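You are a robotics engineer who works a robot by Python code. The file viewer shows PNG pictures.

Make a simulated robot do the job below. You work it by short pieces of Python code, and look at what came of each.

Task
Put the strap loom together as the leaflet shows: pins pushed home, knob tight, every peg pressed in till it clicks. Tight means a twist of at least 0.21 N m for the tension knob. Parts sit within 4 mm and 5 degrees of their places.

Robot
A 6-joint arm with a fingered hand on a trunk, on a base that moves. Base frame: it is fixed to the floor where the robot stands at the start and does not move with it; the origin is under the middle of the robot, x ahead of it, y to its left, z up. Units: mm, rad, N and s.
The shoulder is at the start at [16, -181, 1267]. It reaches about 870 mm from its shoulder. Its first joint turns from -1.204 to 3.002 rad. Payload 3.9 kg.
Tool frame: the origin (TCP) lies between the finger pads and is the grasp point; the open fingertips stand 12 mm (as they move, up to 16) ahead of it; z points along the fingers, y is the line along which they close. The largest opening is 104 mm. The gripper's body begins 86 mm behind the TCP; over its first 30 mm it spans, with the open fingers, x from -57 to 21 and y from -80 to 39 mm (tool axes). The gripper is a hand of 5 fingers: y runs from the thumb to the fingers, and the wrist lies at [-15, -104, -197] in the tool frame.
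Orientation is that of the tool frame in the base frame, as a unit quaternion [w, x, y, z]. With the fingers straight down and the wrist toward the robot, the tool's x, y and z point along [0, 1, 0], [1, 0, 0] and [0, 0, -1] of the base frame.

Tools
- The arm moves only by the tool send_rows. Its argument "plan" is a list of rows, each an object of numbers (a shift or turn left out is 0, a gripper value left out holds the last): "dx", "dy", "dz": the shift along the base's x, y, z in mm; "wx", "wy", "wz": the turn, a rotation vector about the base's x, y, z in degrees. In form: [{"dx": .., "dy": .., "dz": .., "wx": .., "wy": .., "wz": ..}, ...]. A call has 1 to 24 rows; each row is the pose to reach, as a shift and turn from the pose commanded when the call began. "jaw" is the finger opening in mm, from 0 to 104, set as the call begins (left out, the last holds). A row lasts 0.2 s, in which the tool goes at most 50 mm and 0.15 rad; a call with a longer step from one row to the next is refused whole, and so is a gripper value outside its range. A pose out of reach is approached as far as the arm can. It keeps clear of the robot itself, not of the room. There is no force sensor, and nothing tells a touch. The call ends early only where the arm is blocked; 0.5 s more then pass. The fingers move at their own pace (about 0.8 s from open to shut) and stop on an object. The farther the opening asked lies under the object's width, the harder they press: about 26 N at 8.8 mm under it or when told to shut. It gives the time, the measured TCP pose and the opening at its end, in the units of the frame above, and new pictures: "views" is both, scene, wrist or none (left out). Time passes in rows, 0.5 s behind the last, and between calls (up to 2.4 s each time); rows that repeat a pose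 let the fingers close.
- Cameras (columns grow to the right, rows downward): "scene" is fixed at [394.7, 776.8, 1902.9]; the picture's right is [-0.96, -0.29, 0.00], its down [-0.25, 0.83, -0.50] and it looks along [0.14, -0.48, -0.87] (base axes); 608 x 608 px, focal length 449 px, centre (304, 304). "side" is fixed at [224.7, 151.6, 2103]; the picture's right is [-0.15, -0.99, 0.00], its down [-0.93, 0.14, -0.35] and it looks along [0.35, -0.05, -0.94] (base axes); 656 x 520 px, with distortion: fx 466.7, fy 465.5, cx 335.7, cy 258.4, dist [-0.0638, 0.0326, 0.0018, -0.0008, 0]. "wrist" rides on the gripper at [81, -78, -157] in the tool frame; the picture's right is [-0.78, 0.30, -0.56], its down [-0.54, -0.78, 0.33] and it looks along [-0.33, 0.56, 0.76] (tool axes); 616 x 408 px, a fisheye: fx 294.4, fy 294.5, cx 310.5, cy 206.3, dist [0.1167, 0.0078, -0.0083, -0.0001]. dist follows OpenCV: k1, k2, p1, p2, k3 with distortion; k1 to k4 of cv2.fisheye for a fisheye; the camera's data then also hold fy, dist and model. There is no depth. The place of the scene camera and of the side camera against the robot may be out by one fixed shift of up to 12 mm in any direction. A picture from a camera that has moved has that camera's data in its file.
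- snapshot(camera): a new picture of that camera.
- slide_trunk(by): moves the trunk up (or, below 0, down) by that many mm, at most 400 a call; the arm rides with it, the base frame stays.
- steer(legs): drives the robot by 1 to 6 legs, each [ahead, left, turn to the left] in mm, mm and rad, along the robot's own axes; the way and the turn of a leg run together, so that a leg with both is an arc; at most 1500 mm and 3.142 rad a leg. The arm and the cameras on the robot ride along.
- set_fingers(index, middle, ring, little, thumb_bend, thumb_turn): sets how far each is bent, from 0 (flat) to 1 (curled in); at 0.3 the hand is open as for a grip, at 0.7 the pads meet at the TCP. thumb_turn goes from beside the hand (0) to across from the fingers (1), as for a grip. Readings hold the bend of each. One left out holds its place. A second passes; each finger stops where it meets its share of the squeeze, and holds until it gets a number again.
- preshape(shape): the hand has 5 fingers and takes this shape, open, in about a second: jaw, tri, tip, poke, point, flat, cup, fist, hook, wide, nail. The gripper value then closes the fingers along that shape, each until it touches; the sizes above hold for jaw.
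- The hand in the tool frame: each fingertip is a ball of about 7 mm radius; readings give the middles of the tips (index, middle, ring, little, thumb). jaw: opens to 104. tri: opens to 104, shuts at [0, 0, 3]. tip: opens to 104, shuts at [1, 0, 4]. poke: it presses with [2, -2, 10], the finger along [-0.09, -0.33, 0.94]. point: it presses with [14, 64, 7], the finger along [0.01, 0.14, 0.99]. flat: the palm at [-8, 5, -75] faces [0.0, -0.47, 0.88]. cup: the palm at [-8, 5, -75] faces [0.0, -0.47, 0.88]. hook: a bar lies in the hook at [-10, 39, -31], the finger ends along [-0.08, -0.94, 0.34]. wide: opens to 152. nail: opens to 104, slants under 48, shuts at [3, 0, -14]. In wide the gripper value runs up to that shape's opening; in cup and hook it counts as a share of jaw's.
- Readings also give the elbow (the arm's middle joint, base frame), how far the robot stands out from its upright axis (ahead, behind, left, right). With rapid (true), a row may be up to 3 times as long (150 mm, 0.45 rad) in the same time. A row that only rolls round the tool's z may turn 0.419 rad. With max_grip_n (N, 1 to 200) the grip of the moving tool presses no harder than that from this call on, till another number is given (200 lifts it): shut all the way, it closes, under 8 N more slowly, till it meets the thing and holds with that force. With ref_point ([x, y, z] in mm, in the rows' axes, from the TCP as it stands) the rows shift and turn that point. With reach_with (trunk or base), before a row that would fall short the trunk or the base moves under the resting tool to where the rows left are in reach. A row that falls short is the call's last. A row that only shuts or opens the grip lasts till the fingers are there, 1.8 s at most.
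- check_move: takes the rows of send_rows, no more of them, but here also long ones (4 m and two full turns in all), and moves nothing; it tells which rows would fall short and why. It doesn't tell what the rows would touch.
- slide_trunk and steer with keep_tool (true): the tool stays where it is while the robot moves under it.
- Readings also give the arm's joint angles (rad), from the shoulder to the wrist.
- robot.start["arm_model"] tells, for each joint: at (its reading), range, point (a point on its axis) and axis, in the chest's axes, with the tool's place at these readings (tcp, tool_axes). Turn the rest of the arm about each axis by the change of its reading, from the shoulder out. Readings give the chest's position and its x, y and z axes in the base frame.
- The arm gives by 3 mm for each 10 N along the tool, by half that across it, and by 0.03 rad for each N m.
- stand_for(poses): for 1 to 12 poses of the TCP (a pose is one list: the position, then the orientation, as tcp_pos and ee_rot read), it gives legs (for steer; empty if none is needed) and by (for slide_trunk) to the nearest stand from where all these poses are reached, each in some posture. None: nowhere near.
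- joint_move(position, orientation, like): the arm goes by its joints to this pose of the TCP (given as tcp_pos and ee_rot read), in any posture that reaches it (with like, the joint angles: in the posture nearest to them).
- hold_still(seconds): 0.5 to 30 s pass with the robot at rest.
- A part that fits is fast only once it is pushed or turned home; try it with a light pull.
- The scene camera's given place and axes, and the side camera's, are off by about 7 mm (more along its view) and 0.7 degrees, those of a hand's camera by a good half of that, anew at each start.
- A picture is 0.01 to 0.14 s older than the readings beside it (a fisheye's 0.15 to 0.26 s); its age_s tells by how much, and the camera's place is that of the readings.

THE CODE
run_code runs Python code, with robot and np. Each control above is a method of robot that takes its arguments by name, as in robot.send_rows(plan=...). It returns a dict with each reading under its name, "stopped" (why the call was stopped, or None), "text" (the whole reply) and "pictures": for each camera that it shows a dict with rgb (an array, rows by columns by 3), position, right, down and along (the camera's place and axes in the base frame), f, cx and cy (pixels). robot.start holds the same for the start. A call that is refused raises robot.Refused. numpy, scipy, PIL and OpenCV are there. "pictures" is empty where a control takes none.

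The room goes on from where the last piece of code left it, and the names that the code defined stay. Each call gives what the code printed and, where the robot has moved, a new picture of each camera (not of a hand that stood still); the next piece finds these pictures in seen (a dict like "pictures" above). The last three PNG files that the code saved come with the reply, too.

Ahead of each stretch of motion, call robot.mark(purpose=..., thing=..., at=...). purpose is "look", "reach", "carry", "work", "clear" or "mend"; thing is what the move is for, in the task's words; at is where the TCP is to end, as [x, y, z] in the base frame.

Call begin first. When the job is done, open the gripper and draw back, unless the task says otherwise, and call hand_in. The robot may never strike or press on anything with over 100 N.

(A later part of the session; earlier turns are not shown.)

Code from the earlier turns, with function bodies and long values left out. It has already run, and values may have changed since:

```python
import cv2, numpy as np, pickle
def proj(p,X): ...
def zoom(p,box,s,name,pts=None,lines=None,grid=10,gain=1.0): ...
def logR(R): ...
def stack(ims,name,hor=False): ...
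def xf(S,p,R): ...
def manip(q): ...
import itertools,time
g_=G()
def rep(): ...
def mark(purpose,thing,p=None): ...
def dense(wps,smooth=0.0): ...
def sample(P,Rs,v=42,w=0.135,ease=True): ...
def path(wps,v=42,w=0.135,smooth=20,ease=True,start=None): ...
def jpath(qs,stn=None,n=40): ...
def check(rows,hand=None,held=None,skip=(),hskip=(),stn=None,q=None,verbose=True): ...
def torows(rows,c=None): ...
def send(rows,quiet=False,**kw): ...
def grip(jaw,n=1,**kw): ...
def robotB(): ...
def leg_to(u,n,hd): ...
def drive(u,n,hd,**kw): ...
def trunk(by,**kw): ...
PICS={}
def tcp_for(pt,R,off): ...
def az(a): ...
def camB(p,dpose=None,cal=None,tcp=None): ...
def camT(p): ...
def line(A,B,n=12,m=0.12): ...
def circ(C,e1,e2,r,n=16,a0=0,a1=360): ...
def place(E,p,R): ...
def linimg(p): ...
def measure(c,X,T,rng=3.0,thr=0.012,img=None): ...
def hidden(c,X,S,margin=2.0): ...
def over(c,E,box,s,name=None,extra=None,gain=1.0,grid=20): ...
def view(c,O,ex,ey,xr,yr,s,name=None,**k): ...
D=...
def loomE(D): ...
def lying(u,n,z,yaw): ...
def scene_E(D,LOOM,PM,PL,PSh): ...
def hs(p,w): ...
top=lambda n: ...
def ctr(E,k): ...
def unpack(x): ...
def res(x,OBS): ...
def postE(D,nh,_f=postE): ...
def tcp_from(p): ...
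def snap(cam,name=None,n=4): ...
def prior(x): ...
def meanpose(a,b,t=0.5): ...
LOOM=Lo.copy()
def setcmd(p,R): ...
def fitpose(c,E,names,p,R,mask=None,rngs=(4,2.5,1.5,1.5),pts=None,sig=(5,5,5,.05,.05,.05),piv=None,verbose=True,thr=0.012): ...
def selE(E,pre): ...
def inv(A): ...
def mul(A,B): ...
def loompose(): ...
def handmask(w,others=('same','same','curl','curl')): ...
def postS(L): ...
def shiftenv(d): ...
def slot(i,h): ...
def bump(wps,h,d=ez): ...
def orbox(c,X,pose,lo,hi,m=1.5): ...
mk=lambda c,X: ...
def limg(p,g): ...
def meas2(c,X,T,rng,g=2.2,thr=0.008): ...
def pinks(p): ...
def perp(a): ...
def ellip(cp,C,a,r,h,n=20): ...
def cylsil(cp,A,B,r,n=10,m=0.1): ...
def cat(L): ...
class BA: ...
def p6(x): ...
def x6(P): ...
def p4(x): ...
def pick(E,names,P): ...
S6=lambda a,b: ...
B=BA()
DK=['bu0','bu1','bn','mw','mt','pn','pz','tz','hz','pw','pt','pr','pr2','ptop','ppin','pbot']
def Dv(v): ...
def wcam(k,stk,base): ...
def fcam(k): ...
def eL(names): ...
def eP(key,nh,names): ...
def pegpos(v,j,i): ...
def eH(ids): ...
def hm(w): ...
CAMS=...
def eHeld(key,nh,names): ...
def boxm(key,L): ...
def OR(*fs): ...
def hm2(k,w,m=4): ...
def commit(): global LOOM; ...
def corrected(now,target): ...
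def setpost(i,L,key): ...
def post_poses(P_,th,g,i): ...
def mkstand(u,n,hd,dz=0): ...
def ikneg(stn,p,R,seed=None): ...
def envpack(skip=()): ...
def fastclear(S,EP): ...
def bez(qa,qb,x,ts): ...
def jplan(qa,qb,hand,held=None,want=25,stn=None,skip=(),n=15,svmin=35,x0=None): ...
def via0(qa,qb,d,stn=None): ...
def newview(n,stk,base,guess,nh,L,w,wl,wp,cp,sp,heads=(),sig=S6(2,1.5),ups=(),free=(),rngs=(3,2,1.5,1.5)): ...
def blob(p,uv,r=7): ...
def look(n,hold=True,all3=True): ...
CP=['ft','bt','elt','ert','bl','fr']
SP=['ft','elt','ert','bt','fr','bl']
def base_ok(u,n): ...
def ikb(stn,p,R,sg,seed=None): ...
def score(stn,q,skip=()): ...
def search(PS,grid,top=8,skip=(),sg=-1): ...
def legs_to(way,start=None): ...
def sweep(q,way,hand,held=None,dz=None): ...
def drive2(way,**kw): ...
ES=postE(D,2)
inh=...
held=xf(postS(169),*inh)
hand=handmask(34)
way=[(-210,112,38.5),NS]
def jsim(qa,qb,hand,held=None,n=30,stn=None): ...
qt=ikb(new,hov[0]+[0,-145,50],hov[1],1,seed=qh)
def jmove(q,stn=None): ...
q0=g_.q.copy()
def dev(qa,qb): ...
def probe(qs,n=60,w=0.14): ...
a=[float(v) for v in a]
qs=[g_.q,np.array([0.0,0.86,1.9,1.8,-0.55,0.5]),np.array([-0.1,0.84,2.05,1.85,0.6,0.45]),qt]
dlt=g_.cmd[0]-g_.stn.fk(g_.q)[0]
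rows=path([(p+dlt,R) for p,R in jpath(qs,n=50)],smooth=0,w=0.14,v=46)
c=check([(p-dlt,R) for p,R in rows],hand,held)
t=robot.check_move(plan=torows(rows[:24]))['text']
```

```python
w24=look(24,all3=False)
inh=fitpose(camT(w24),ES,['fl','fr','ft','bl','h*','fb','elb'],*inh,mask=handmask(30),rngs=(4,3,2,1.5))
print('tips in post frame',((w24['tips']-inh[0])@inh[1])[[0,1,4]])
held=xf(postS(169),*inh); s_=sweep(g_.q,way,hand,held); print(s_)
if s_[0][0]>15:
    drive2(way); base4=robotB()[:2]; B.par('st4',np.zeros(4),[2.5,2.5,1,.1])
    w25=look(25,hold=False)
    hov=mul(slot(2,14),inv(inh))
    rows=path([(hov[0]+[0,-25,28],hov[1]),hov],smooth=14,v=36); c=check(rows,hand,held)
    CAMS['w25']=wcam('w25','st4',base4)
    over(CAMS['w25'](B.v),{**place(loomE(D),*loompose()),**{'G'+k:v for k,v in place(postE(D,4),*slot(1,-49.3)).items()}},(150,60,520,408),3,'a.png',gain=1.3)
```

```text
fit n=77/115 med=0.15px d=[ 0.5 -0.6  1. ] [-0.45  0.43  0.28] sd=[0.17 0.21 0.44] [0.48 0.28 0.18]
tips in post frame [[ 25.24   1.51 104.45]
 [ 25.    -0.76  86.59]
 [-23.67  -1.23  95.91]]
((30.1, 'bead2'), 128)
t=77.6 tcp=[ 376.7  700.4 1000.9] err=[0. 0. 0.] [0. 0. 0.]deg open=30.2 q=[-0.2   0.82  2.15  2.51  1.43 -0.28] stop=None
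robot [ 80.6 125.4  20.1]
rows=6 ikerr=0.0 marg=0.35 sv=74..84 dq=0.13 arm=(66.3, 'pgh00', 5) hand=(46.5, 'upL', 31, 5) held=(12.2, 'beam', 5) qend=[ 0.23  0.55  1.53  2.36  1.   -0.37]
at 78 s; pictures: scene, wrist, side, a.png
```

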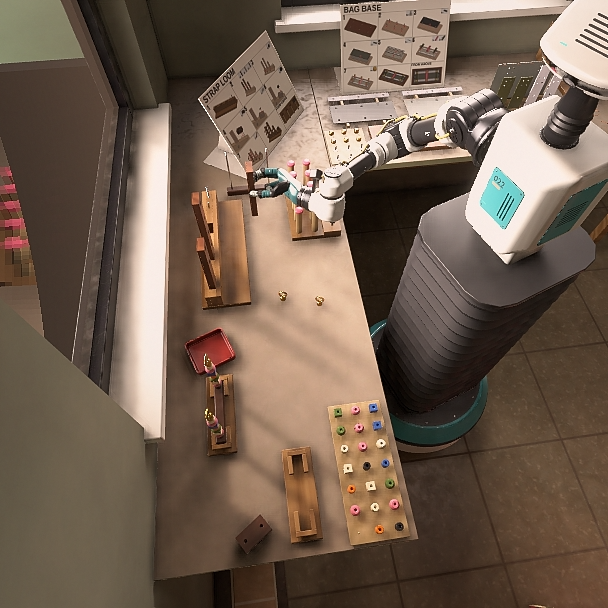

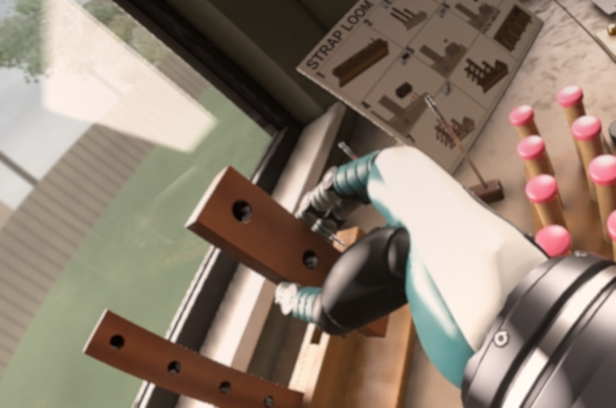

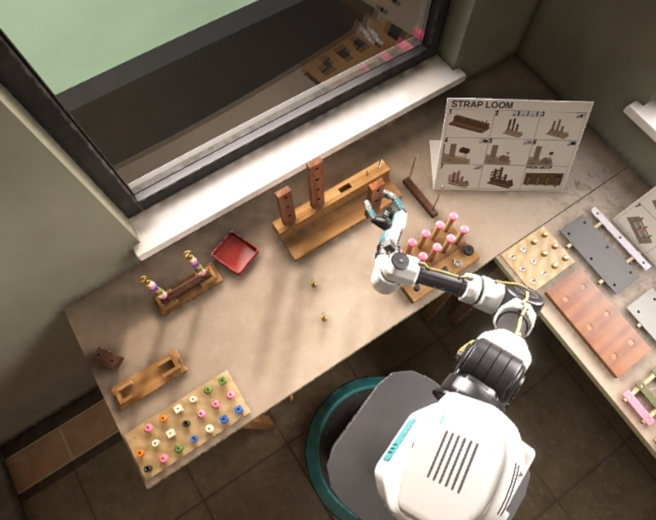

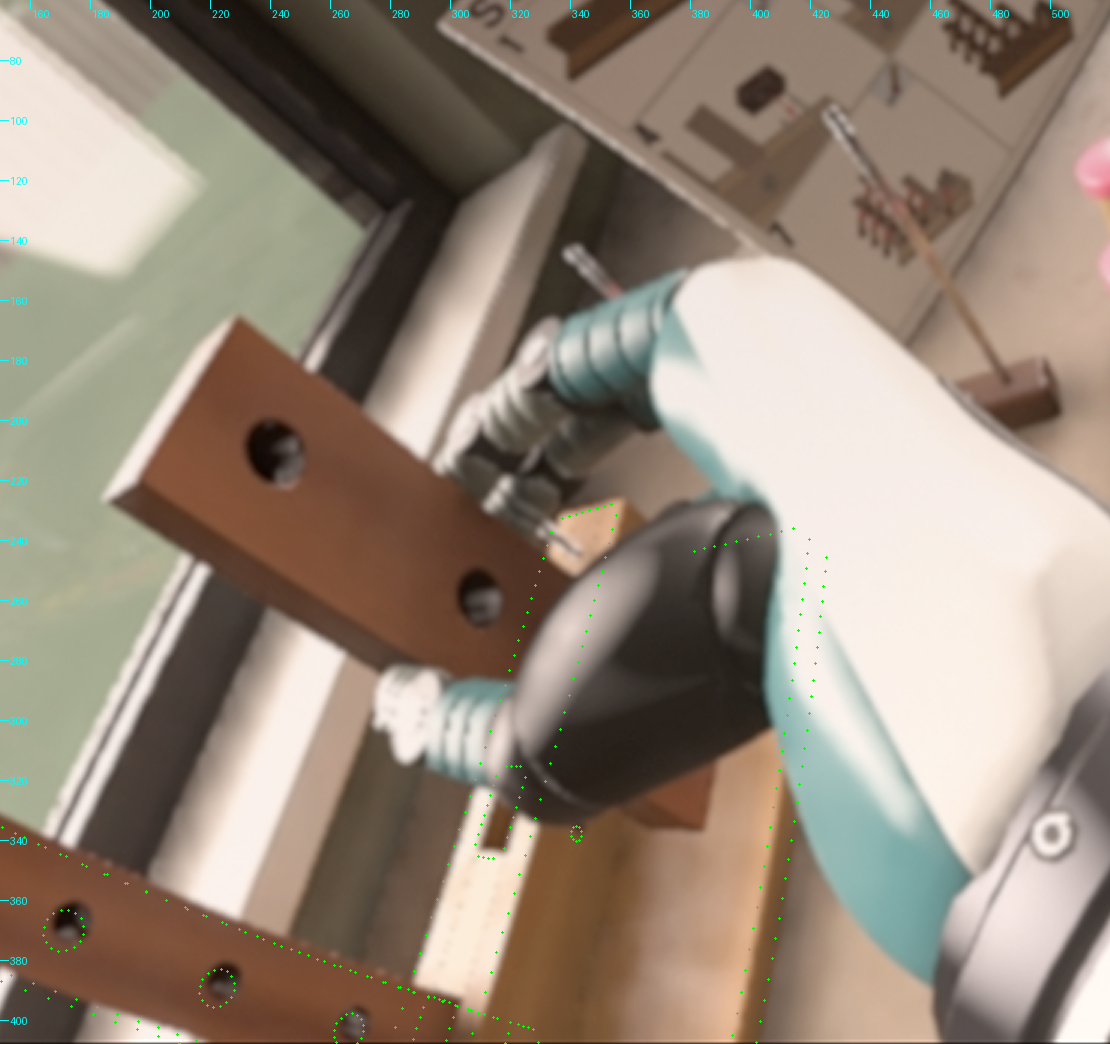

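```python
B.par('head',[11.8,6.0],1.0)
B.add('w25L',CAMS['w25'],eL(['bf','bb','br','m2l','pf']),hm(30))
B.add('w25l',CAMS['w25'],eHeld('uL',4,['fl','fr','ft','h*']),OR(hm(30),lambda v,c,X:X[:,2]<850))
B.add('w25H',CAMS['w25'],eH([(1,4),(1,3),(1,2),(0,4),(0,3)]),w=0.5)
B.solve(['st4','dw25'],only=['w25L','w25l','w25H'],rngs=(4,3,2,1.5))
B.solve(['st4','dw25','head','rack','uL'],only=['w25L','w25l','w25H','w0H','s0H','c0H','w6H'],rngs=(2,1.5)); B.pr('st4','dw25','head','rack','uL')
tp=CAMS['w25'](B.v)['tcpc']; print(tp[0]-g_.cmd[0],np.degrees(logR(tp[1]@g_.cmd[1].T)))
setcmd(*tp)
hov=mul(slot(2,5),inv(inh))
rows=path([(hov[0]+[0,-20,32],hov[1]),(hov[0]+[0,0,10],hov[1]),hov],smooth=10,v=34); c=check(rows,hand,held)
send(rows); look(26)
WL=['bf','bb','br','pf','pr']; WP=['fl','fr','ft','bl','h0','h1','fb','elb']; UP=[('uL',4,['fl','fr','ft','h*'])]
pw=newview(26,'st4',base4,slot(2,5),2,169,30,WL,WP,CP,SP,heads=[(1,4),(1,3),(1,2)],ups=UP,sig=S6(3,1.5),rngs=(4,3,2,1.5))
B.draw(['w26L','w26P','w26l','w26H'],(0,60,616,408),2,'a.png',gain=1.3)
stack([B.draw(['c26P'],(180,170,235,245),7),B.draw(['s26P'],(320,140,375,215),7),zoom(PICS['w26'],(350,300,410,375),7,None,gain=1.5)],'b.png',True)
```

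```text
w25L:38/0.09 w25l:107/0.16 w25H:58/0.55
w0H:112/0.18 s0H:119/0.11 c0H:119/0.18 w6H:53/0.37 w25L:38/0.09 w25l:107/0.14 w25H:57/0.22
st4 [-2.57  0.33  0.87  0.03] +- [1.06 0.85 0.6  0.07]
dw25 [-0.2   0.03  0.42 -0.01 -0.02 -0.01] +- [0.68 0.68 0.58 0.08 0.08 0.08]
head [11.77  3.62] +- [0.12 0.5 ]
rack [373.52 523.   894.79   0.46] +- [0.2  0.26 0.23 0.11]
uL [274.62 841.52 799.21  -0.03   0.04   0.54] +- [0.34 0.43 0.31 0.22 0.11 0.39]
[-2.77 -0.58  0.88] [0.05 0.03 0.03]
rows=6 ikerr=0.0 marg=0.36 sv=74..84 dq=0.14 arm=(63.6, 'pgh00', 5) hand=(46.5, 'upL', 31, 5) held=(3.2, 'beam', 5) qend=[ 0.23  0.54  1.51  2.33  0.98 -0.35]
t=79.8 tcp=[380.2 836.7 946. ] err=[ 3.5 -1.6 -2.2] [ 0.1   0.28 -0.04]deg open=30.0 q=[ 0.22  0.54  1.53  2.33  0.99 -0.34] stop=None
w26L:24/0.17 w26H:0/-1.00 w26l:53/0.30 w26P:62/0.50 c26P:37/0.40 s26P:52/0.18
dw26 [ 1.39  0.17 -0.16 -0.03 -0.03 -0.  ] +- [0.07 0.16 0.1  0.07 0.04 0.07]
hp26 [372.47 839.1  853.04  -0.12   1.36   2.96] +- [0.27 0.45 0.23 0.19 0.12 0.44]
post in loom [97.94 -3.27  4.85] [-0.11  1.36  2.44]
at 80 s; pictures: scene, wrist, side, a.png, b.png
```

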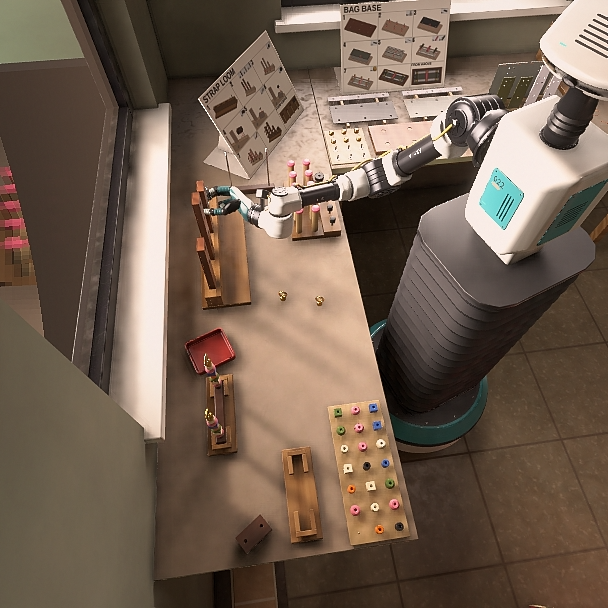

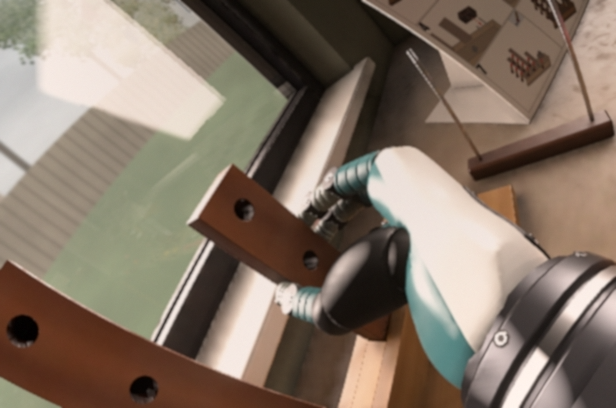

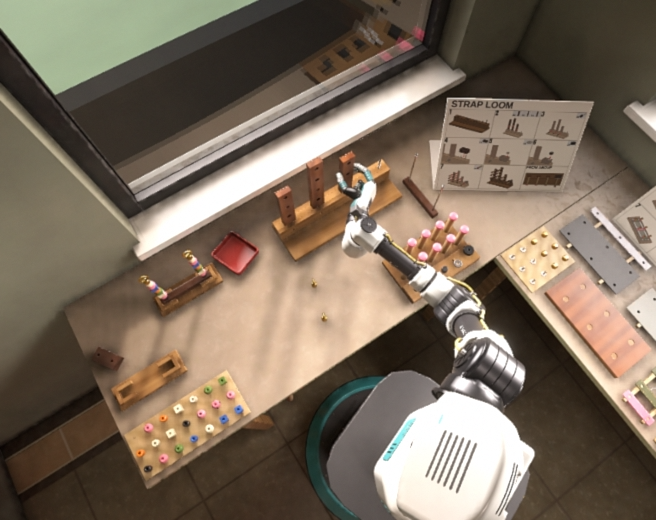

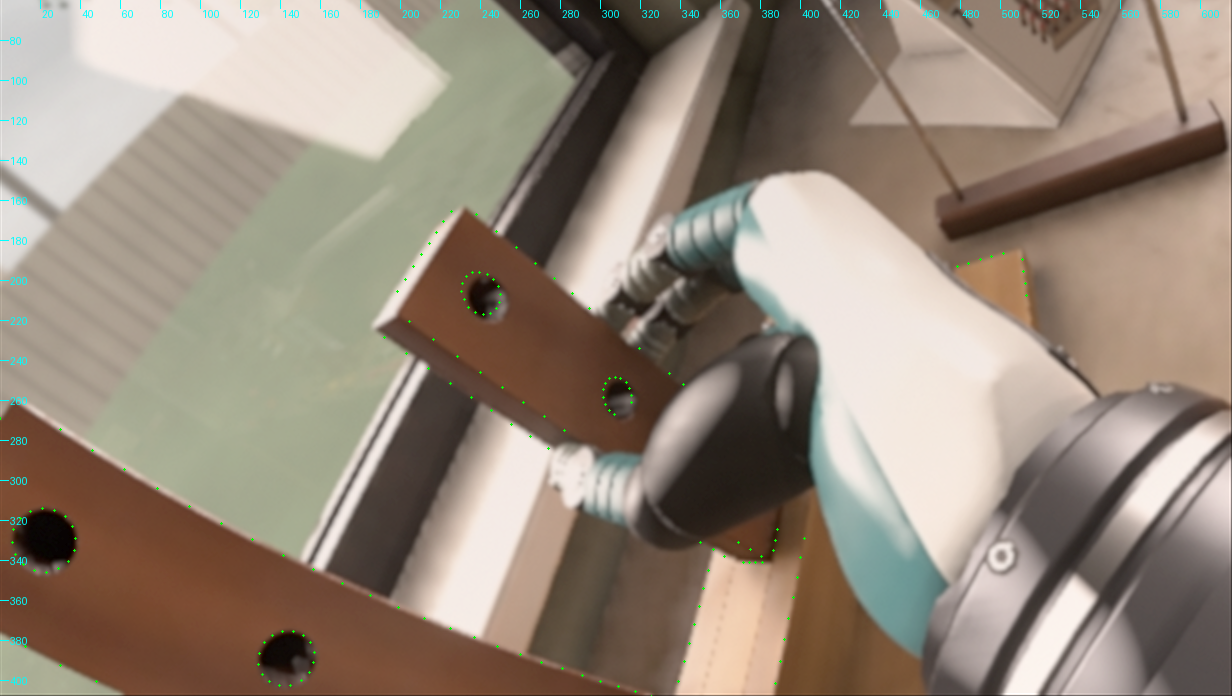

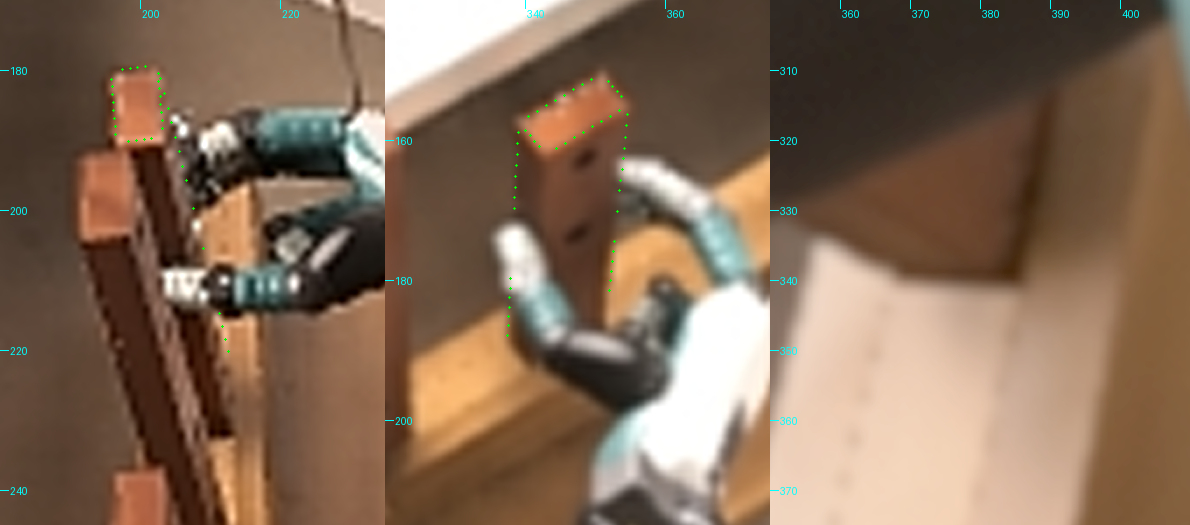

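```python
def blob(p,uv,r=14):
    uv=np.array(uv,float)
    for it in range(3):
        x0,y0=int(round(uv[0])),int(round(uv[1])); w=p['rgb'][y0-r:y0+r+1,x0-r:x0+r+1].astype(float); ys,xs=np.mgrid[-r:r+1,-r:r+1]; rr=np.hypot(xs,ys)
        ch=w/(w.sum(2,keepdims=True)+10); ring=(rr>r-2)&(rr<=r); bg=np.median(w[ring],0); bc=np.median(ch[ring],0)
        m=np.clip(np.abs(w-bg).sum(2)/bg.sum()*2+np.abs(ch-bc).sum(2)*4-0.35,0,0.3)*(rr<=r-1)
        uv=np.array([x0+(m*xs).sum()/m.sum(),y0+(m*ys).sum()/m.sum()])
    return uv
def inhand(w,E,names,guess,holes,mask,r=14):
    c=camT(w); pts=[]
    for h in holes:
        X=E[h][0].mean(0); pts.append((X,blob(w,proj(c,guess[1]@X+guess[0])[0],r)))
    return fitpose(c,E,names,*guess,mask=mask,pts=pts,rngs=(2.5,2,1.5,1.5),sig=(3,3,3,.03,.03,.03))
i26=inhand(PICS['w26'],ES,WP,inh,['h0','h1'],handmask(30))
gs=mul(CAMS['w26'](B.v)['tcpc'],i26); print(mul(inv(loompose()),gs)[0])
pw=newview(26,'st4',base4,gs,2,169,30,WL,WP,['ft','bt','elt','ert'],['ft','elt','ert','bt','fr'],ups=UP,sig=S6(3,1.5),rngs=(2,2,1.5,1.5))
print(x6(mul(inv(inh),mul(inv(CAMS['w26'](B.v)['tcpc']),pw)))*[1,1,1,57,57,57])
B.draw(['w26L','w26P','w26l'],(170,150,420,408),4,'a.png',gain=1.3)
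stack([B.draw(['c26P'],(180,170,235,245),7),B.draw(['s26P'],(320,140,375,215),7)],'b.png',True)
```

```text
fit n=74/115 med=0.19px d=[-1.3  0.4  0.8] [ 1.62 -0.7   1.11] sd=[0.17 0.24 0.5 ] [0.59 0.31 0.21]
[99.24 -1.35  1.59]
w26L:25/0.13 w26l:51/0.29 w26P:72/0.32 c26P:23/0.23 s26P:37/0.10
dw26 [ 1.41  0.01 -0.1   0.   -0.04 -0.01] +- [0.07 0.17 0.1  0.07 0.04 0.07]
hp26 [373.36 840.29 850.7   -0.04   1.2    2.83] +- [0.25 0.37 0.17 0.17 0.12 0.43]
post in loom [98.85 -2.08  2.51] [-0.04  1.2   2.32]
[-2.19 -1.07 -0.63 -0.12  1.01  2.32]
at 80 s; pictures: a.png, b.png
```

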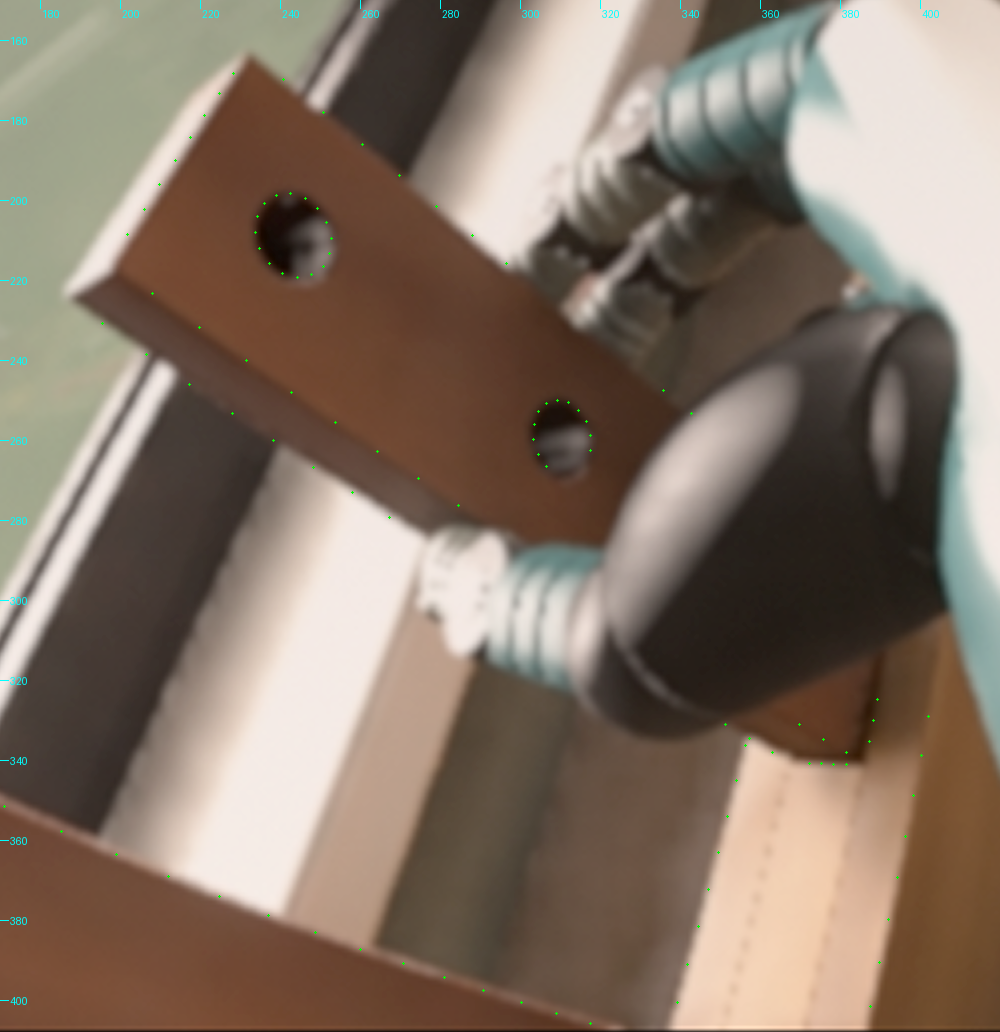

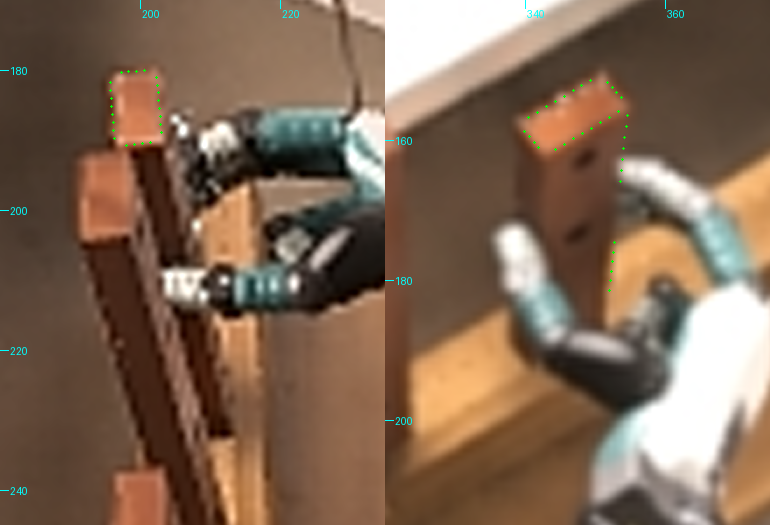

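```python
ba3=r'''
def redpic(p):
    if 'red' not in p:
        l=(p['rgb'].astype(np.float32)/255)**1.9; v=np.clip(l[...,0]-1.25*l[...,2],0,1)**(1/1.9); p['red']=np.dstack([v*255]*3).astype(np.float32)
    return p['red']
def redcam(f,k):
    def g(v):
        c=dict(f(v)); c['rgb']=redpic(PICS[k]); return c
    return g
'''
open('ba3.py','w').write(ba3); exec(ba3)
def newview(n,stk,base,guess,nh,L,w,wl,wp,cp,sp,heads=(),sig=S6(2,1.5),ups=(),free=(),rngs=(3,2,1.5,1.5)):
    k='w%d'%n; key='hp%d'%n; CAMS[k]=wcam(k,stk,base); B.par(key,x6(guess),sig); names=[]; B.obs=[o for o in B.obs if o['name'][1:-1]!=str(n)]
    def add(nm,*a,**kw): B.add(nm,*a,**kw); names.append(nm)
    um=[boxm(uk,114+55*(unh-1)) for uk,unh,_ in ups]; low=lambda v,c,X:X[:,2]<v['loom'][2]+1.5
    add(k+'L',CAMS[k],eL(wl),OR(hm(w),boxm(key,L),*um))
    if heads: add(k+'H',CAMS[k],eH(heads),w=0.4)
    for uk,unh,nm in ups:
        add(k+uk[1].lower(),CAMS[k],eHeld(uk,unh,[a for a in nm if a[0]!='h']),OR(hm(w),boxm(key,L),low))
        add(k+{'L':'x','M':'y','S':'z'}[uk[1]],redcam(CAMS[k],k),eHeld(uk,unh,[a for a in nm if a[0]=='h']),OR(hm(w),boxm(key,L),low))
    add(k+'P',CAMS[k],eHeld(key,nh,[a for a in wp if a[0]!='h']),OR(hm(w),low))
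    add(k+'Q',redcam(CAMS[k],k),eHeld(key,nh,[a for a in wp if a[0]=='h']),OR(hm(w),low))
    for ch,nm in(('c',cp),('s',sp)):
        if nm:
            CAMS[ch+str(n)]=fcam(ch+str(n)); add(ch+str(n)+'P',CAMS[ch+str(n)],eHeld(key,nh,nm),OR(hm2(k,w),*um,low))
    B.solve([key,'d'+k]+list(free),only=names,rngs=rngs); B.pr('d'+k,key)
    rel=mul(inv(loompose()),p6(B.v[key])); print('post in loom',rel[0],np.degrees(logR(rel[1]))); return p6(B.v[key])
WP=['fl','fr','ft','bl','h0','h1','elt']; CP=['ft','bt','elt','ert']; SP=['ft','elt','ert','bt','fr']
pw=newview(26,'st4',base4,gs,2,169,30,WL,WP,CP,SP,ups=UP,sig=S6(3,1.5),rngs=(2.5,2,1.5,1.5),free=['uL']); B.pr('uL')
print(x6(mul(inv(inh),mul(inv(CAMS['w26'](B.v)['tcpc']),pw)))*[1,1,1,57,57,57])
B.draw(['w26L','w26P','w26Q','w26l'],(170,150,420,408),4,'a.png',gain=1.3)
print(PICS['w24']['tips'][[0,1,4]].ravel(),PICS['w26']['tips'][[0,1,4]].ravel())
```

```text
w26L:25/0.13 w26l:24/0.27 w26x:32/0.37 w26P:41/0.24 w26Q:28/0.77 c26P:23/0.23 s26P:38/0.11
dw26 [ 1.1  -0.12 -0.01  0.03 -0.08  0.01] +- [0.32 0.26 0.28 0.09 0.07 0.08]
hp26 [374.12 842.23 850.78   0.66   0.81   2.63] +- [0.53 0.88 0.3  0.33 0.19 0.44]
post in loom [99.62 -0.16  2.59] [0.66 0.8  2.11]
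uL [274.23 841.42 799.21   0.07   0.04   0.52] +- [0.34 0.47 0.31 0.16 0.09 0.38]
[-1.19  0.94 -0.64  0.55  0.66  2.11]
[  9.9  23.2   4.2  -8.1  22.8   4.3   1.5 -25.8   3. ] [  9.9  23.2   4.2  -9.4  21.9   3.8   0.4 -26.    3.3]
at 80 s; pictures: a.png
```

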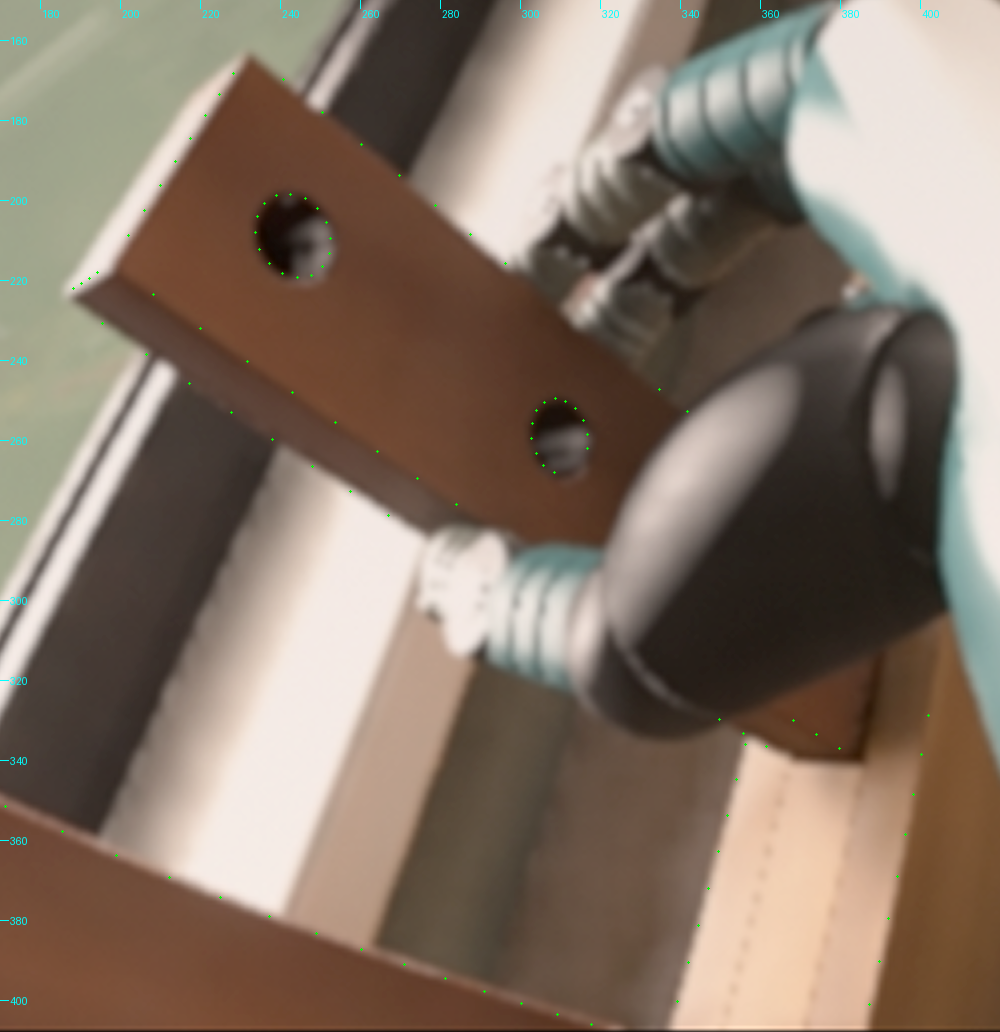

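```python
drop={'w15','w16','w17','c15','c16','c17','s15','s16','s17','w14','c14','s14','w8','w9','w10','c8','c9','c10','s8','s9','s10','w7','c7','s7','c6','s6','w3','w19','c19','s19'}
import re
B.obs=[o for o in B.obs if re.match(r'[a-z]\d+',o['name']).group(0) not in drop and o['name'] not in('w6P','w6p','w0p','w12p')]
for k in('dw2','dw6','dw12'): B.sg[k]=S6(1.3,.2)
for n in(22,):
    for ch in 'cs':
        k=ch+str(n); CAMS[k]=fcam(k)
        B.add(k+'m',CAMS[k],eHeld('uM',3,['ft','bt','elt','ert','bl','fr']+(['h*'] if ch=='s' else [])),lambda v,c,X:X[:,2]<852)
        B.add(k+'l',CAMS[k],eHeld('uL',4,['ft','bt','elt','ert','bl','fr']+(['h*'] if ch=='s' else [])),OR(boxm('uM',224),lambda v,c,X:X[:,2]<852))
B.m['uM']=x6(slot(0,-49.5)); B.m['uL']=x6(slot(1,-49.5))
used=set()
class Rec(dict):
    def __getitem__(q,k): used.add(k); return dict.__getitem__(q,k)
for o in B.obs:
    v=Rec(B.v); o['edge'](v,o['cam'](v))
free=[k for k in B.v if k in used]; print(free)
# the standing posts ride with the loom: loose absolute prior, they are measured
B.sg['uM']=S6(1.5,0.4); B.sg['uL']=S6(1.5,0.4)
t0=time.time(); B.solve(free,rngs=(2,1.5,1.5)); print(time.time()-t0)
B.pr('W','loom','rack','head','st1','st2','st4'); print({k:round(float(a),2) for k,a in zip(DK,B.v['D'])})
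for k in('uM','uL','hp20','hp21','hp26'):
    rel=mul(inv(p4(B.v['loom'])),p6(B.v[k])); print(k,rel[0],np.degrees(logR(rel[1])))
```

```text
['D', 'W', 'S', 'C', 'loom', 'PM', 'PL', 'PS', 'rack', 'head', 'st0', 'st1', 'dw0', 'dw1', 'dw2', 'dw6', 'st2', 'dw12', 'uM', 'dw18', 'hp18', 'dw20', 'hp20', 'dw21', 'hp21', 'uL', 'st3', 'dw22', 'st4', 'dw25', 'dw26', 'hp26']
w0L:184/0.09 w0M:24/0.18 w1L:140/0.10 w1M:39/0.11 w1G:147/0.13 w1S:46/0.10 w2L:158/0.12 w2M:117/0.10 s0L:247/0.06 s0M:58/0.18 s0G:74/0.13 s0S:42/0.12 c0L:208/0.12 c0M:130/0.16 c0G:160/0.16 c0S:100/0.13 w0H:112/0.19 s0H:119/0.09 c0H:119/0.18 w6L:66/0.12 w6H:57/0.23 w12G:118/0.11 w12S:74/0.16 w18L:100/0.10 w18m:104/0.14 w18P:104/0.13 c18P:59/0.12 s18P:50/0.19 w20L:95/0.08 w20m:94/0.14 w20P:102/0.14 c20P:58/0.15 s20P:47/0.17 w21L:102/0.10 w21m:67/0.14 w21P:74/0.09 c21P:51/0.15 s21P:48/0.09 w22S:79/0.32 w25L:37/0.07 w25l:105/0.12 w25H:58/0.17 w26L:26/0.11 w26l:24/0.21 w26x:30/0.11 w26P:41/0.25 w26Q:28/0.51 c26P:23/0.22 s26P:38/0.09 c22m:68/0.13 c22l:67/0.08 s22m:112/0.10 s22l:142/0.12
11.796513795852661
W [-2.57 -0.48 -0.68  0.11 -0.33  0.11] +- [0.53 0.68 0.7  0.06 0.05 0.06]
loom [275.19 841.41 846.95   0.56] +- [0.73 0.74 0.54 0.08]
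rack [373.95 523.2  894.27   0.49] +- [0.8  0.82 0.65 0.13]
head [11.73  3.64] +- [0.11 0.51]
st1 [-0.74  0.68 -0.02  0.01] +- [1.06 0.95 0.43 0.07]
st2 [-2.36  0.26  0.18 -0.  ] +- [1.16 0.93 0.43 0.07]
st4 [-1.99 -0.27  0.49  0.04] +- [1.25 1.05 0.71 0.08]
{'bu0': -144.34, 'bu1': 254.2, 'bn': 22.06, 'mw': 20.46, 'mt': 9.28, 'pn': -98.76, 'pz': -49.99, 'tz': -66.59, 'hz': -23.7, 'pw': 19.93, 'pt': 17.91, 'pr': 6.29, 'pr2': 3.37, 'ptop': 19.79, 'ppin': 68.88, 'pbot': 24.98}
uM [-99.71   0.3  -49.03] [ 0.04 -0.02  0.11]
uL [ -0.19  -0.05 -48.89] [-0.01  0.08 -0.08]
hp20 [ 0.07  0.43 -5.06] [ 0.58  0.05 -0.32]
hp21 [  0.19  -0.07 -49.01] [-0.21  0.1  -0.13]
hp26 [99.62 -0.09  2.61] [0.68 0.86 2.15]
at 80 s; pictures: none, as the robot has not moved
```

```python
commit(); ZT=LOOM[2]+D['tz']; ES=postE(D,2)
pw=p6(B.v['hp26']); tg=slot(2,2.5)
send([corrected(pw,tg)]); look(27)
pw=newview(27,'st4',base4,tg,2,169,30,WL,WP,CP,SP,ups=UP,sig=S6(3,1.5),rngs=(2.5,2,1.5,1.5))
i27=inhand(PICS['w27'],ES,WP,mul(inv(CAMS['w27'](B.v)['tcpc']),pw),['h0','h1'],handmask(30)); rel=mul(inv(loompose()),mul(CAMS['w27'](B.v)['tcpc'],i27)); print('wrist only',rel[0],np.degrees(logR(rel[1])))
pe=place(ES,*pw); le=place(loomE(D),*loompose())
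stack([over(CAMS['w27'](B.v),{k:pe[k] for k in('fb','elb','fl','bl')},(350,305,405,355),11,gain=1.6),zoom(PICS['w27'],(350,305,405,355),11,None,gain=1.6)],'a.png',True)
```

```text
t=81.0 tcp=[378.1 838.4 946. ] err=[ 2.7 -1.1 -2.1] [ 0.11 -0.18  0.05]deg open=30.0 q=[ 0.24  0.52  1.52  2.3   1.02 -0.37] stop=None
w27L:23/0.08 w27l:24/0.10 w27x:29/0.13 w27P:38/0.26 w27Q:27/0.26 c27P:22/0.19 s27P:37/0.11
dw27 [ 1.5   0.87 -0.7  -0.05  0.03 -0.01] +- [0.06 0.16 0.09 0.07 0.04 0.07]
hp27 [377.58 843.94 849.5    0.45  -1.11   1.05] +- [0.47 0.75 0.17 0.3  0.2  0.46]
post in loom [102.41   1.53   2.55] [ 0.44 -1.11  0.49]
fit n=71/107 med=0.33px d=[-0.6  0.6  1.1] [ 0.23 -0.57 -0.04] sd=[0.22 0.32 0.63] [0.61 0.68 0.38]
wrist only [103.03   1.48   1.76] [-0.13 -1.1   0.71]
at 82 s; pictures: scene, wrist, side, a.png
```

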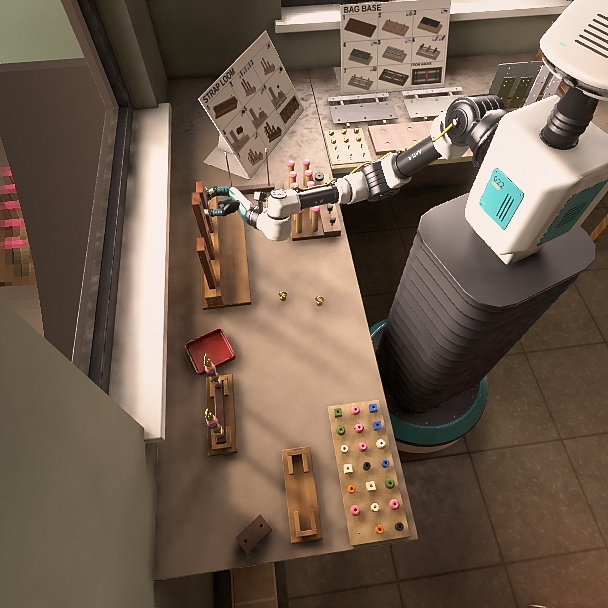

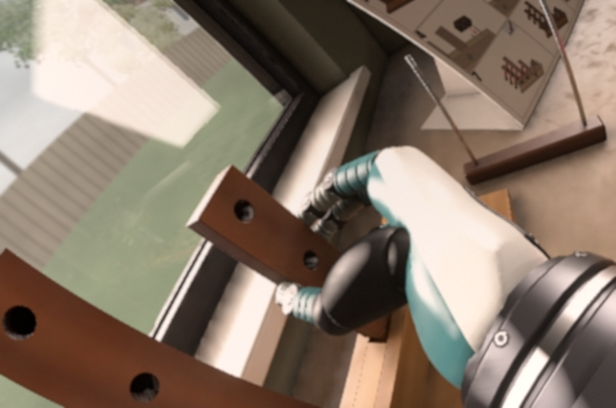

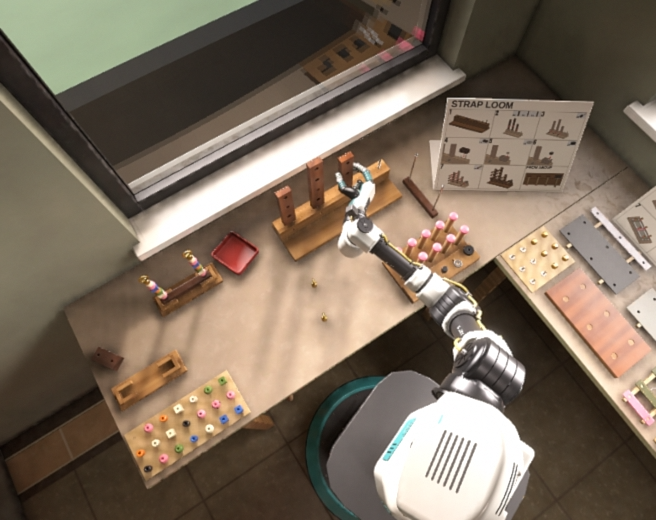

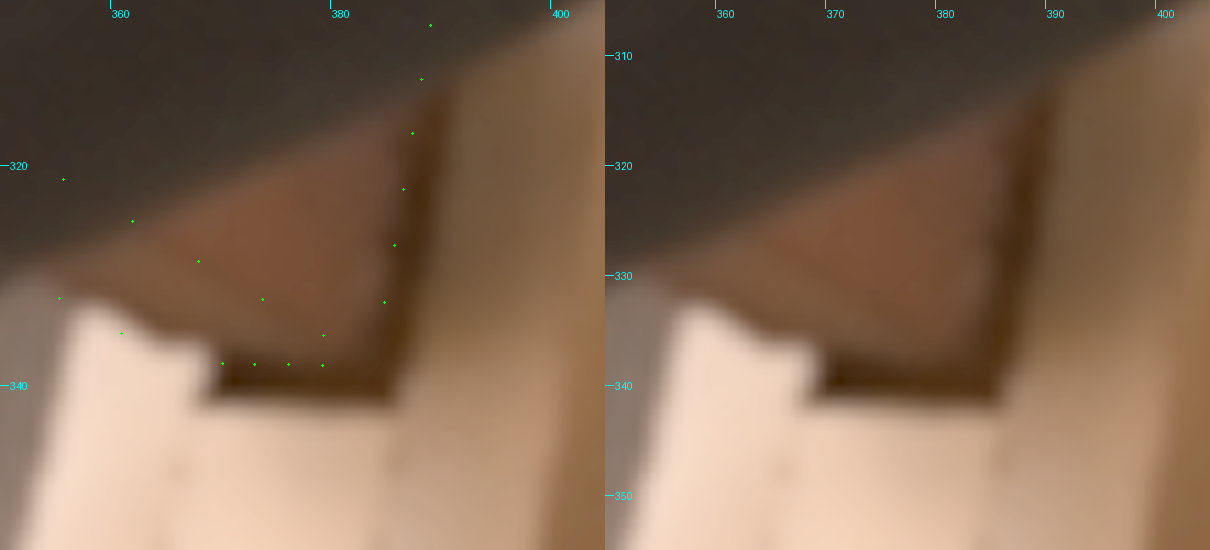

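```python
WP2=WP+['fb','elb']; WL2=WL+['m2l','m2f']
pw=newview(27,'st4',base4,pw,2,169,30,WL2,WP2,CP,SP,ups=UP,sig=S6(3,1.5),rngs=(1.8,1.5,1.5))
tg=slot(2,2.0)
send([corrected(pw,tg)]); look(28)
pw=newview(28,'st4',base4,tg,2,169,30,WL,WP,CP,SP,ups=UP,sig=S6(3,1.5),rngs=(2.5,2,1.5,1.5))
pe=place(ES,*pw)
stack([over(CAMS['w28'](B.v),{k:pe[k] for k in('fb','elb','fl','bl')},(350,305,405,355),11,gain=1.6),zoom(PICS['w28'],(350,305,405,355),11,None,gain=1.6)],'a.png',True)
```

```text
w27L:30/0.10 w27l:24/0.11 w27x:29/0.14 w27P:44/0.22 w27Q:28/0.40 c27P:22/0.17 s27P:37/0.14
dw27 [ 1.52  0.91 -0.68 -0.06  0.02 -0.  ] +- [0.06 0.15 0.09 0.07 0.03 0.07]
hp27 [378.47 844.82 849.58   0.77  -1.48   1.22] +- [0.25 0.44 0.17 0.19 0.11 0.43]
post in loom [103.31   2.4    2.63] [ 0.76 -1.49  0.66]
t=82.2 tcp=[376.4 838.4 944.6] err=[ 1.8 -0.  -3. ] [ 0.22 -0.23 -0.04]deg open=29.6 q=[ 0.25  0.52  1.52  2.33  1.05 -0.38] stop=None
w28L:24/0.08 w28l:24/0.07 w28x:30/0.11 w28P:39/0.23 w28Q:29/0.36 c28P:22/0.26 s28P:37/0.15
dw28 [ 1.05  0.15 -0.21 -0.05  0.12 -0.02] +- [0.06 0.15 0.09 0.07 0.04 0.07]
hp28 [374.82 843.14 849.12   0.    -0.12   0.5 ] +- [0.44 0.74 0.17 0.3  0.18 0.44]
post in loom [99.64  0.76  2.17] [ 0.   -0.12 -0.07]
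at 83 s; pictures: scene, wrist, side, a.png
```

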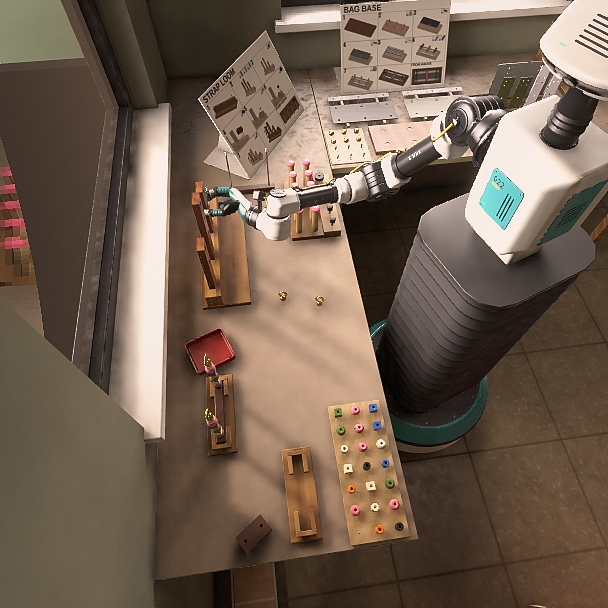

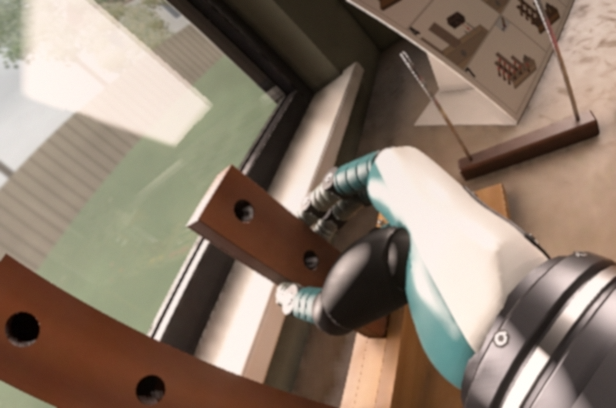

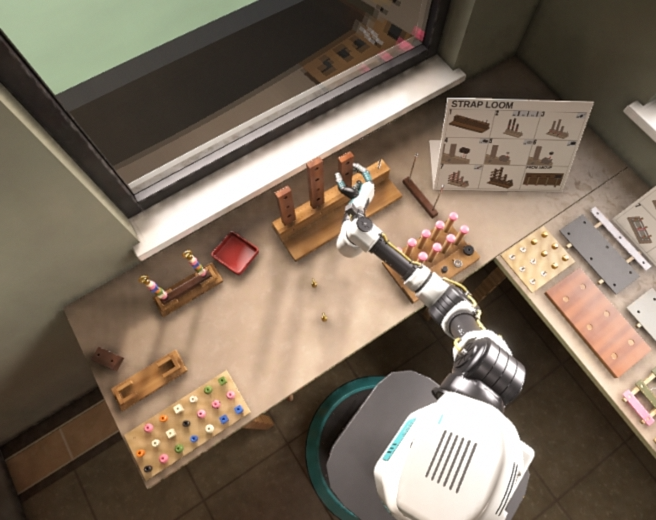

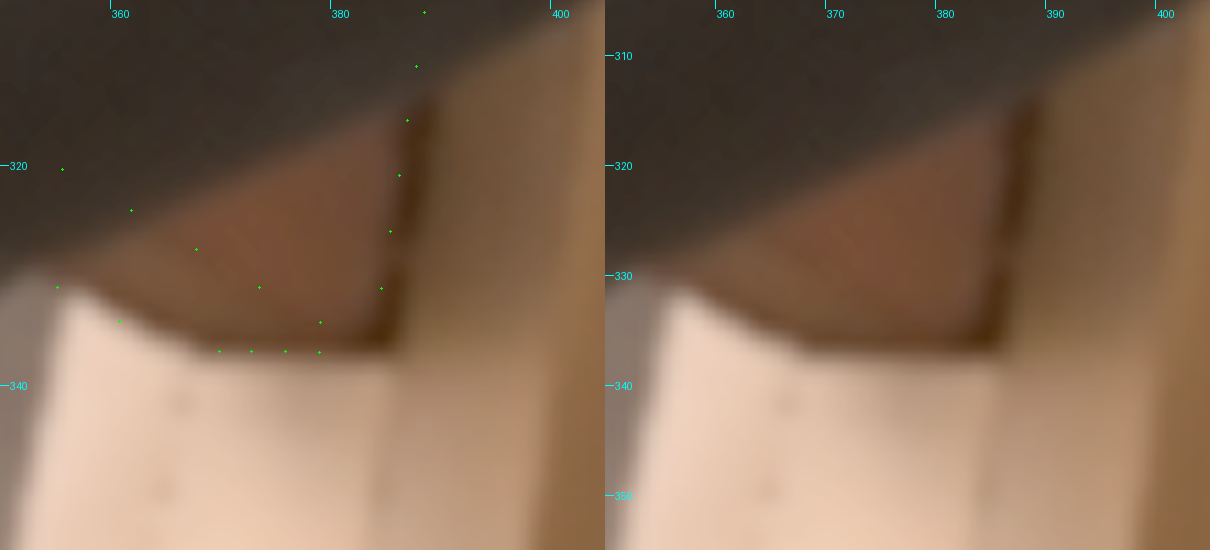

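```python
pw2=(pw[0]+[-0.25,0.05,0],pw[1])
send([corrected(pw2,slot(2,h)) for h in(1.8,0.8,-1,-3,-5)]); look(29)
pw=newview(29,'st4',base4,slot(2,-4),2,169,30,WL,WP,CP,SP,ups=UP,sig=S6(3,1.5),rngs=(4,3,2,1.5))
zoom(PICS['w29'],(350,305,405,355),9,'a.png',gain=1.6)
e=mul(inv(loompose()),pw)[0]
if e[2]<-3:
    rows=[corrected(pw,slot(2,h)) for h in(-12,-23,-34,-43,-49,-52)]
    c=check(rows,hand); mark('work','short post',rows[-1][0])
    send(rows); look(30)
    pw=newview(30,'st4',base4,slot(2,-49),2,169,30,WL,WP,CP,SP,ups=[('uL',4,['fl','fr','h*'])],sig=S6(3,1.5),rngs=(4,3,2,1.5))
```

```text
t=83.9 tcp=[376.7 836.9 943.1] err=[ 1.2 -0.6  2.6] [ 0.45 -0.47 -0.04]deg open=29.6 q=[ 0.24  0.51  1.51  2.31  1.04 -0.36] stop=None
w29L:25/0.11 w29l:26/0.09 w29x:28/0.12 w29P:39/0.26 w29Q:29/0.51 c29P:20/0.09 s29P:37/0.11
dw29 [ 1.11  0.4  -0.71 -0.06  0.08 -0.03] +- [0.06 0.15 0.09 0.07 0.04 0.07]
hp29 [375.75 841.11 847.78  -0.34  -0.76   0.64] +- [0.44 0.8  0.17 0.31 0.18 0.44]
post in loom [100.55  -1.28   0.83] [-0.34 -0.76  0.08]
at 84 s; pictures: scene, wrist, side, a.png
```

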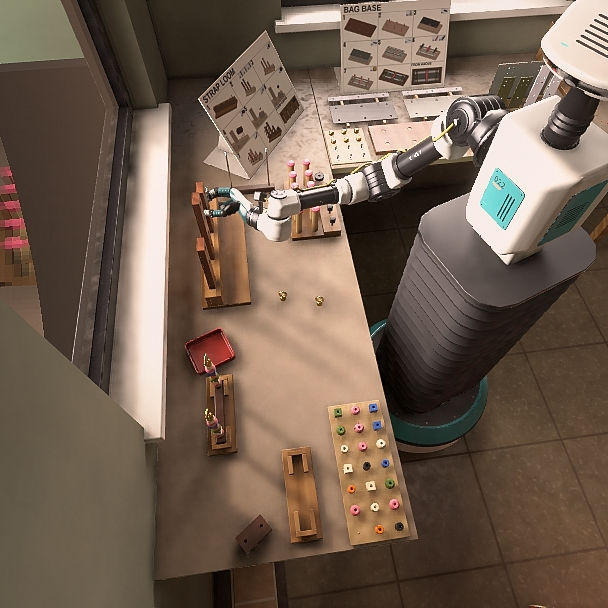

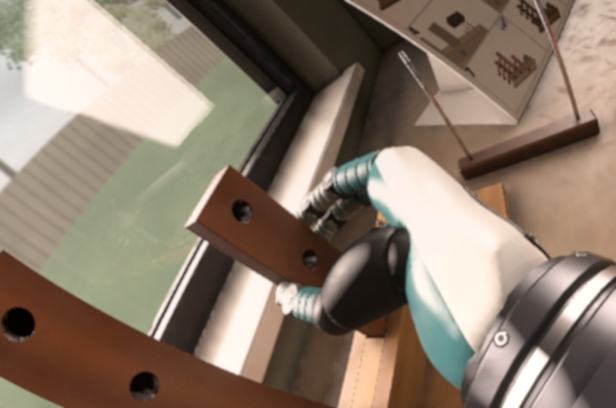

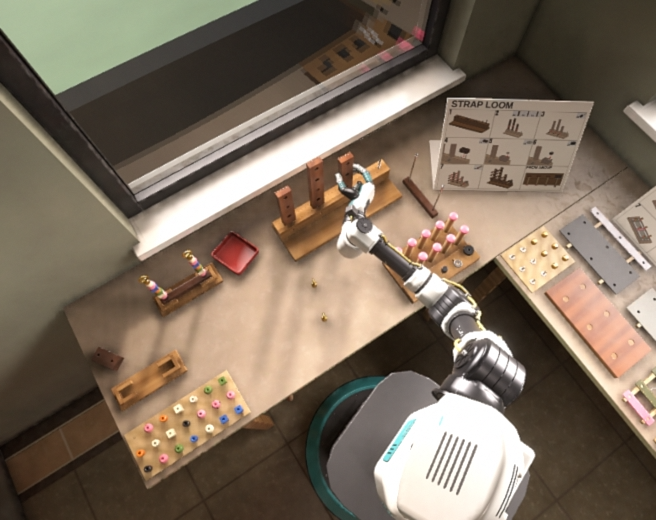

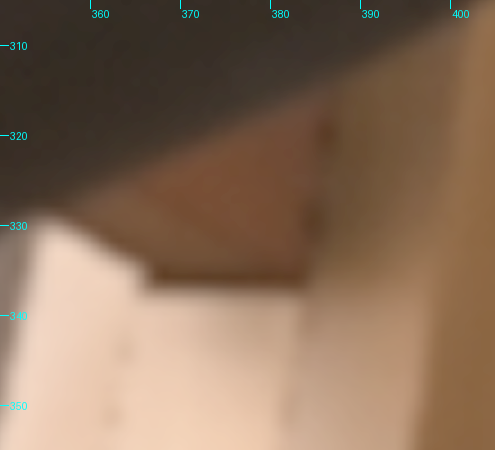

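```python
a,b=CAMS['w28'](B.v)['tcpc'],CAMS['w29'](B.v)['tcpc']
print('hand moved',b[0]-a[0],np.degrees(logR(b[1]@a[1].T)))
dl=mul(slot(2,-5),inv(pw2)); ex=mul(dl,a); print('commanded',ex[0]-a[0],np.degrees(logR(ex[1]@a[1].T)))
ia,ib=mul(inv(a),p6(B.v['hp28'])),mul(inv(b),p6(B.v['hp29'])); print('in hand',x6(mul(inv(ia),ib))*[1,1,1,57,57,57])
```

```text
hand moved [ 0.04 -1.28 -1.9 ] [ 0.4  -0.28  0.12]
commanded [ 0.81 -0.8  -7.17] [-0.    0.12  0.07]
in hand [ 0.42 -1.42  0.53 -0.74 -0.36  0.03]
at 84 s; pictures: none, as the robot has not moved
```

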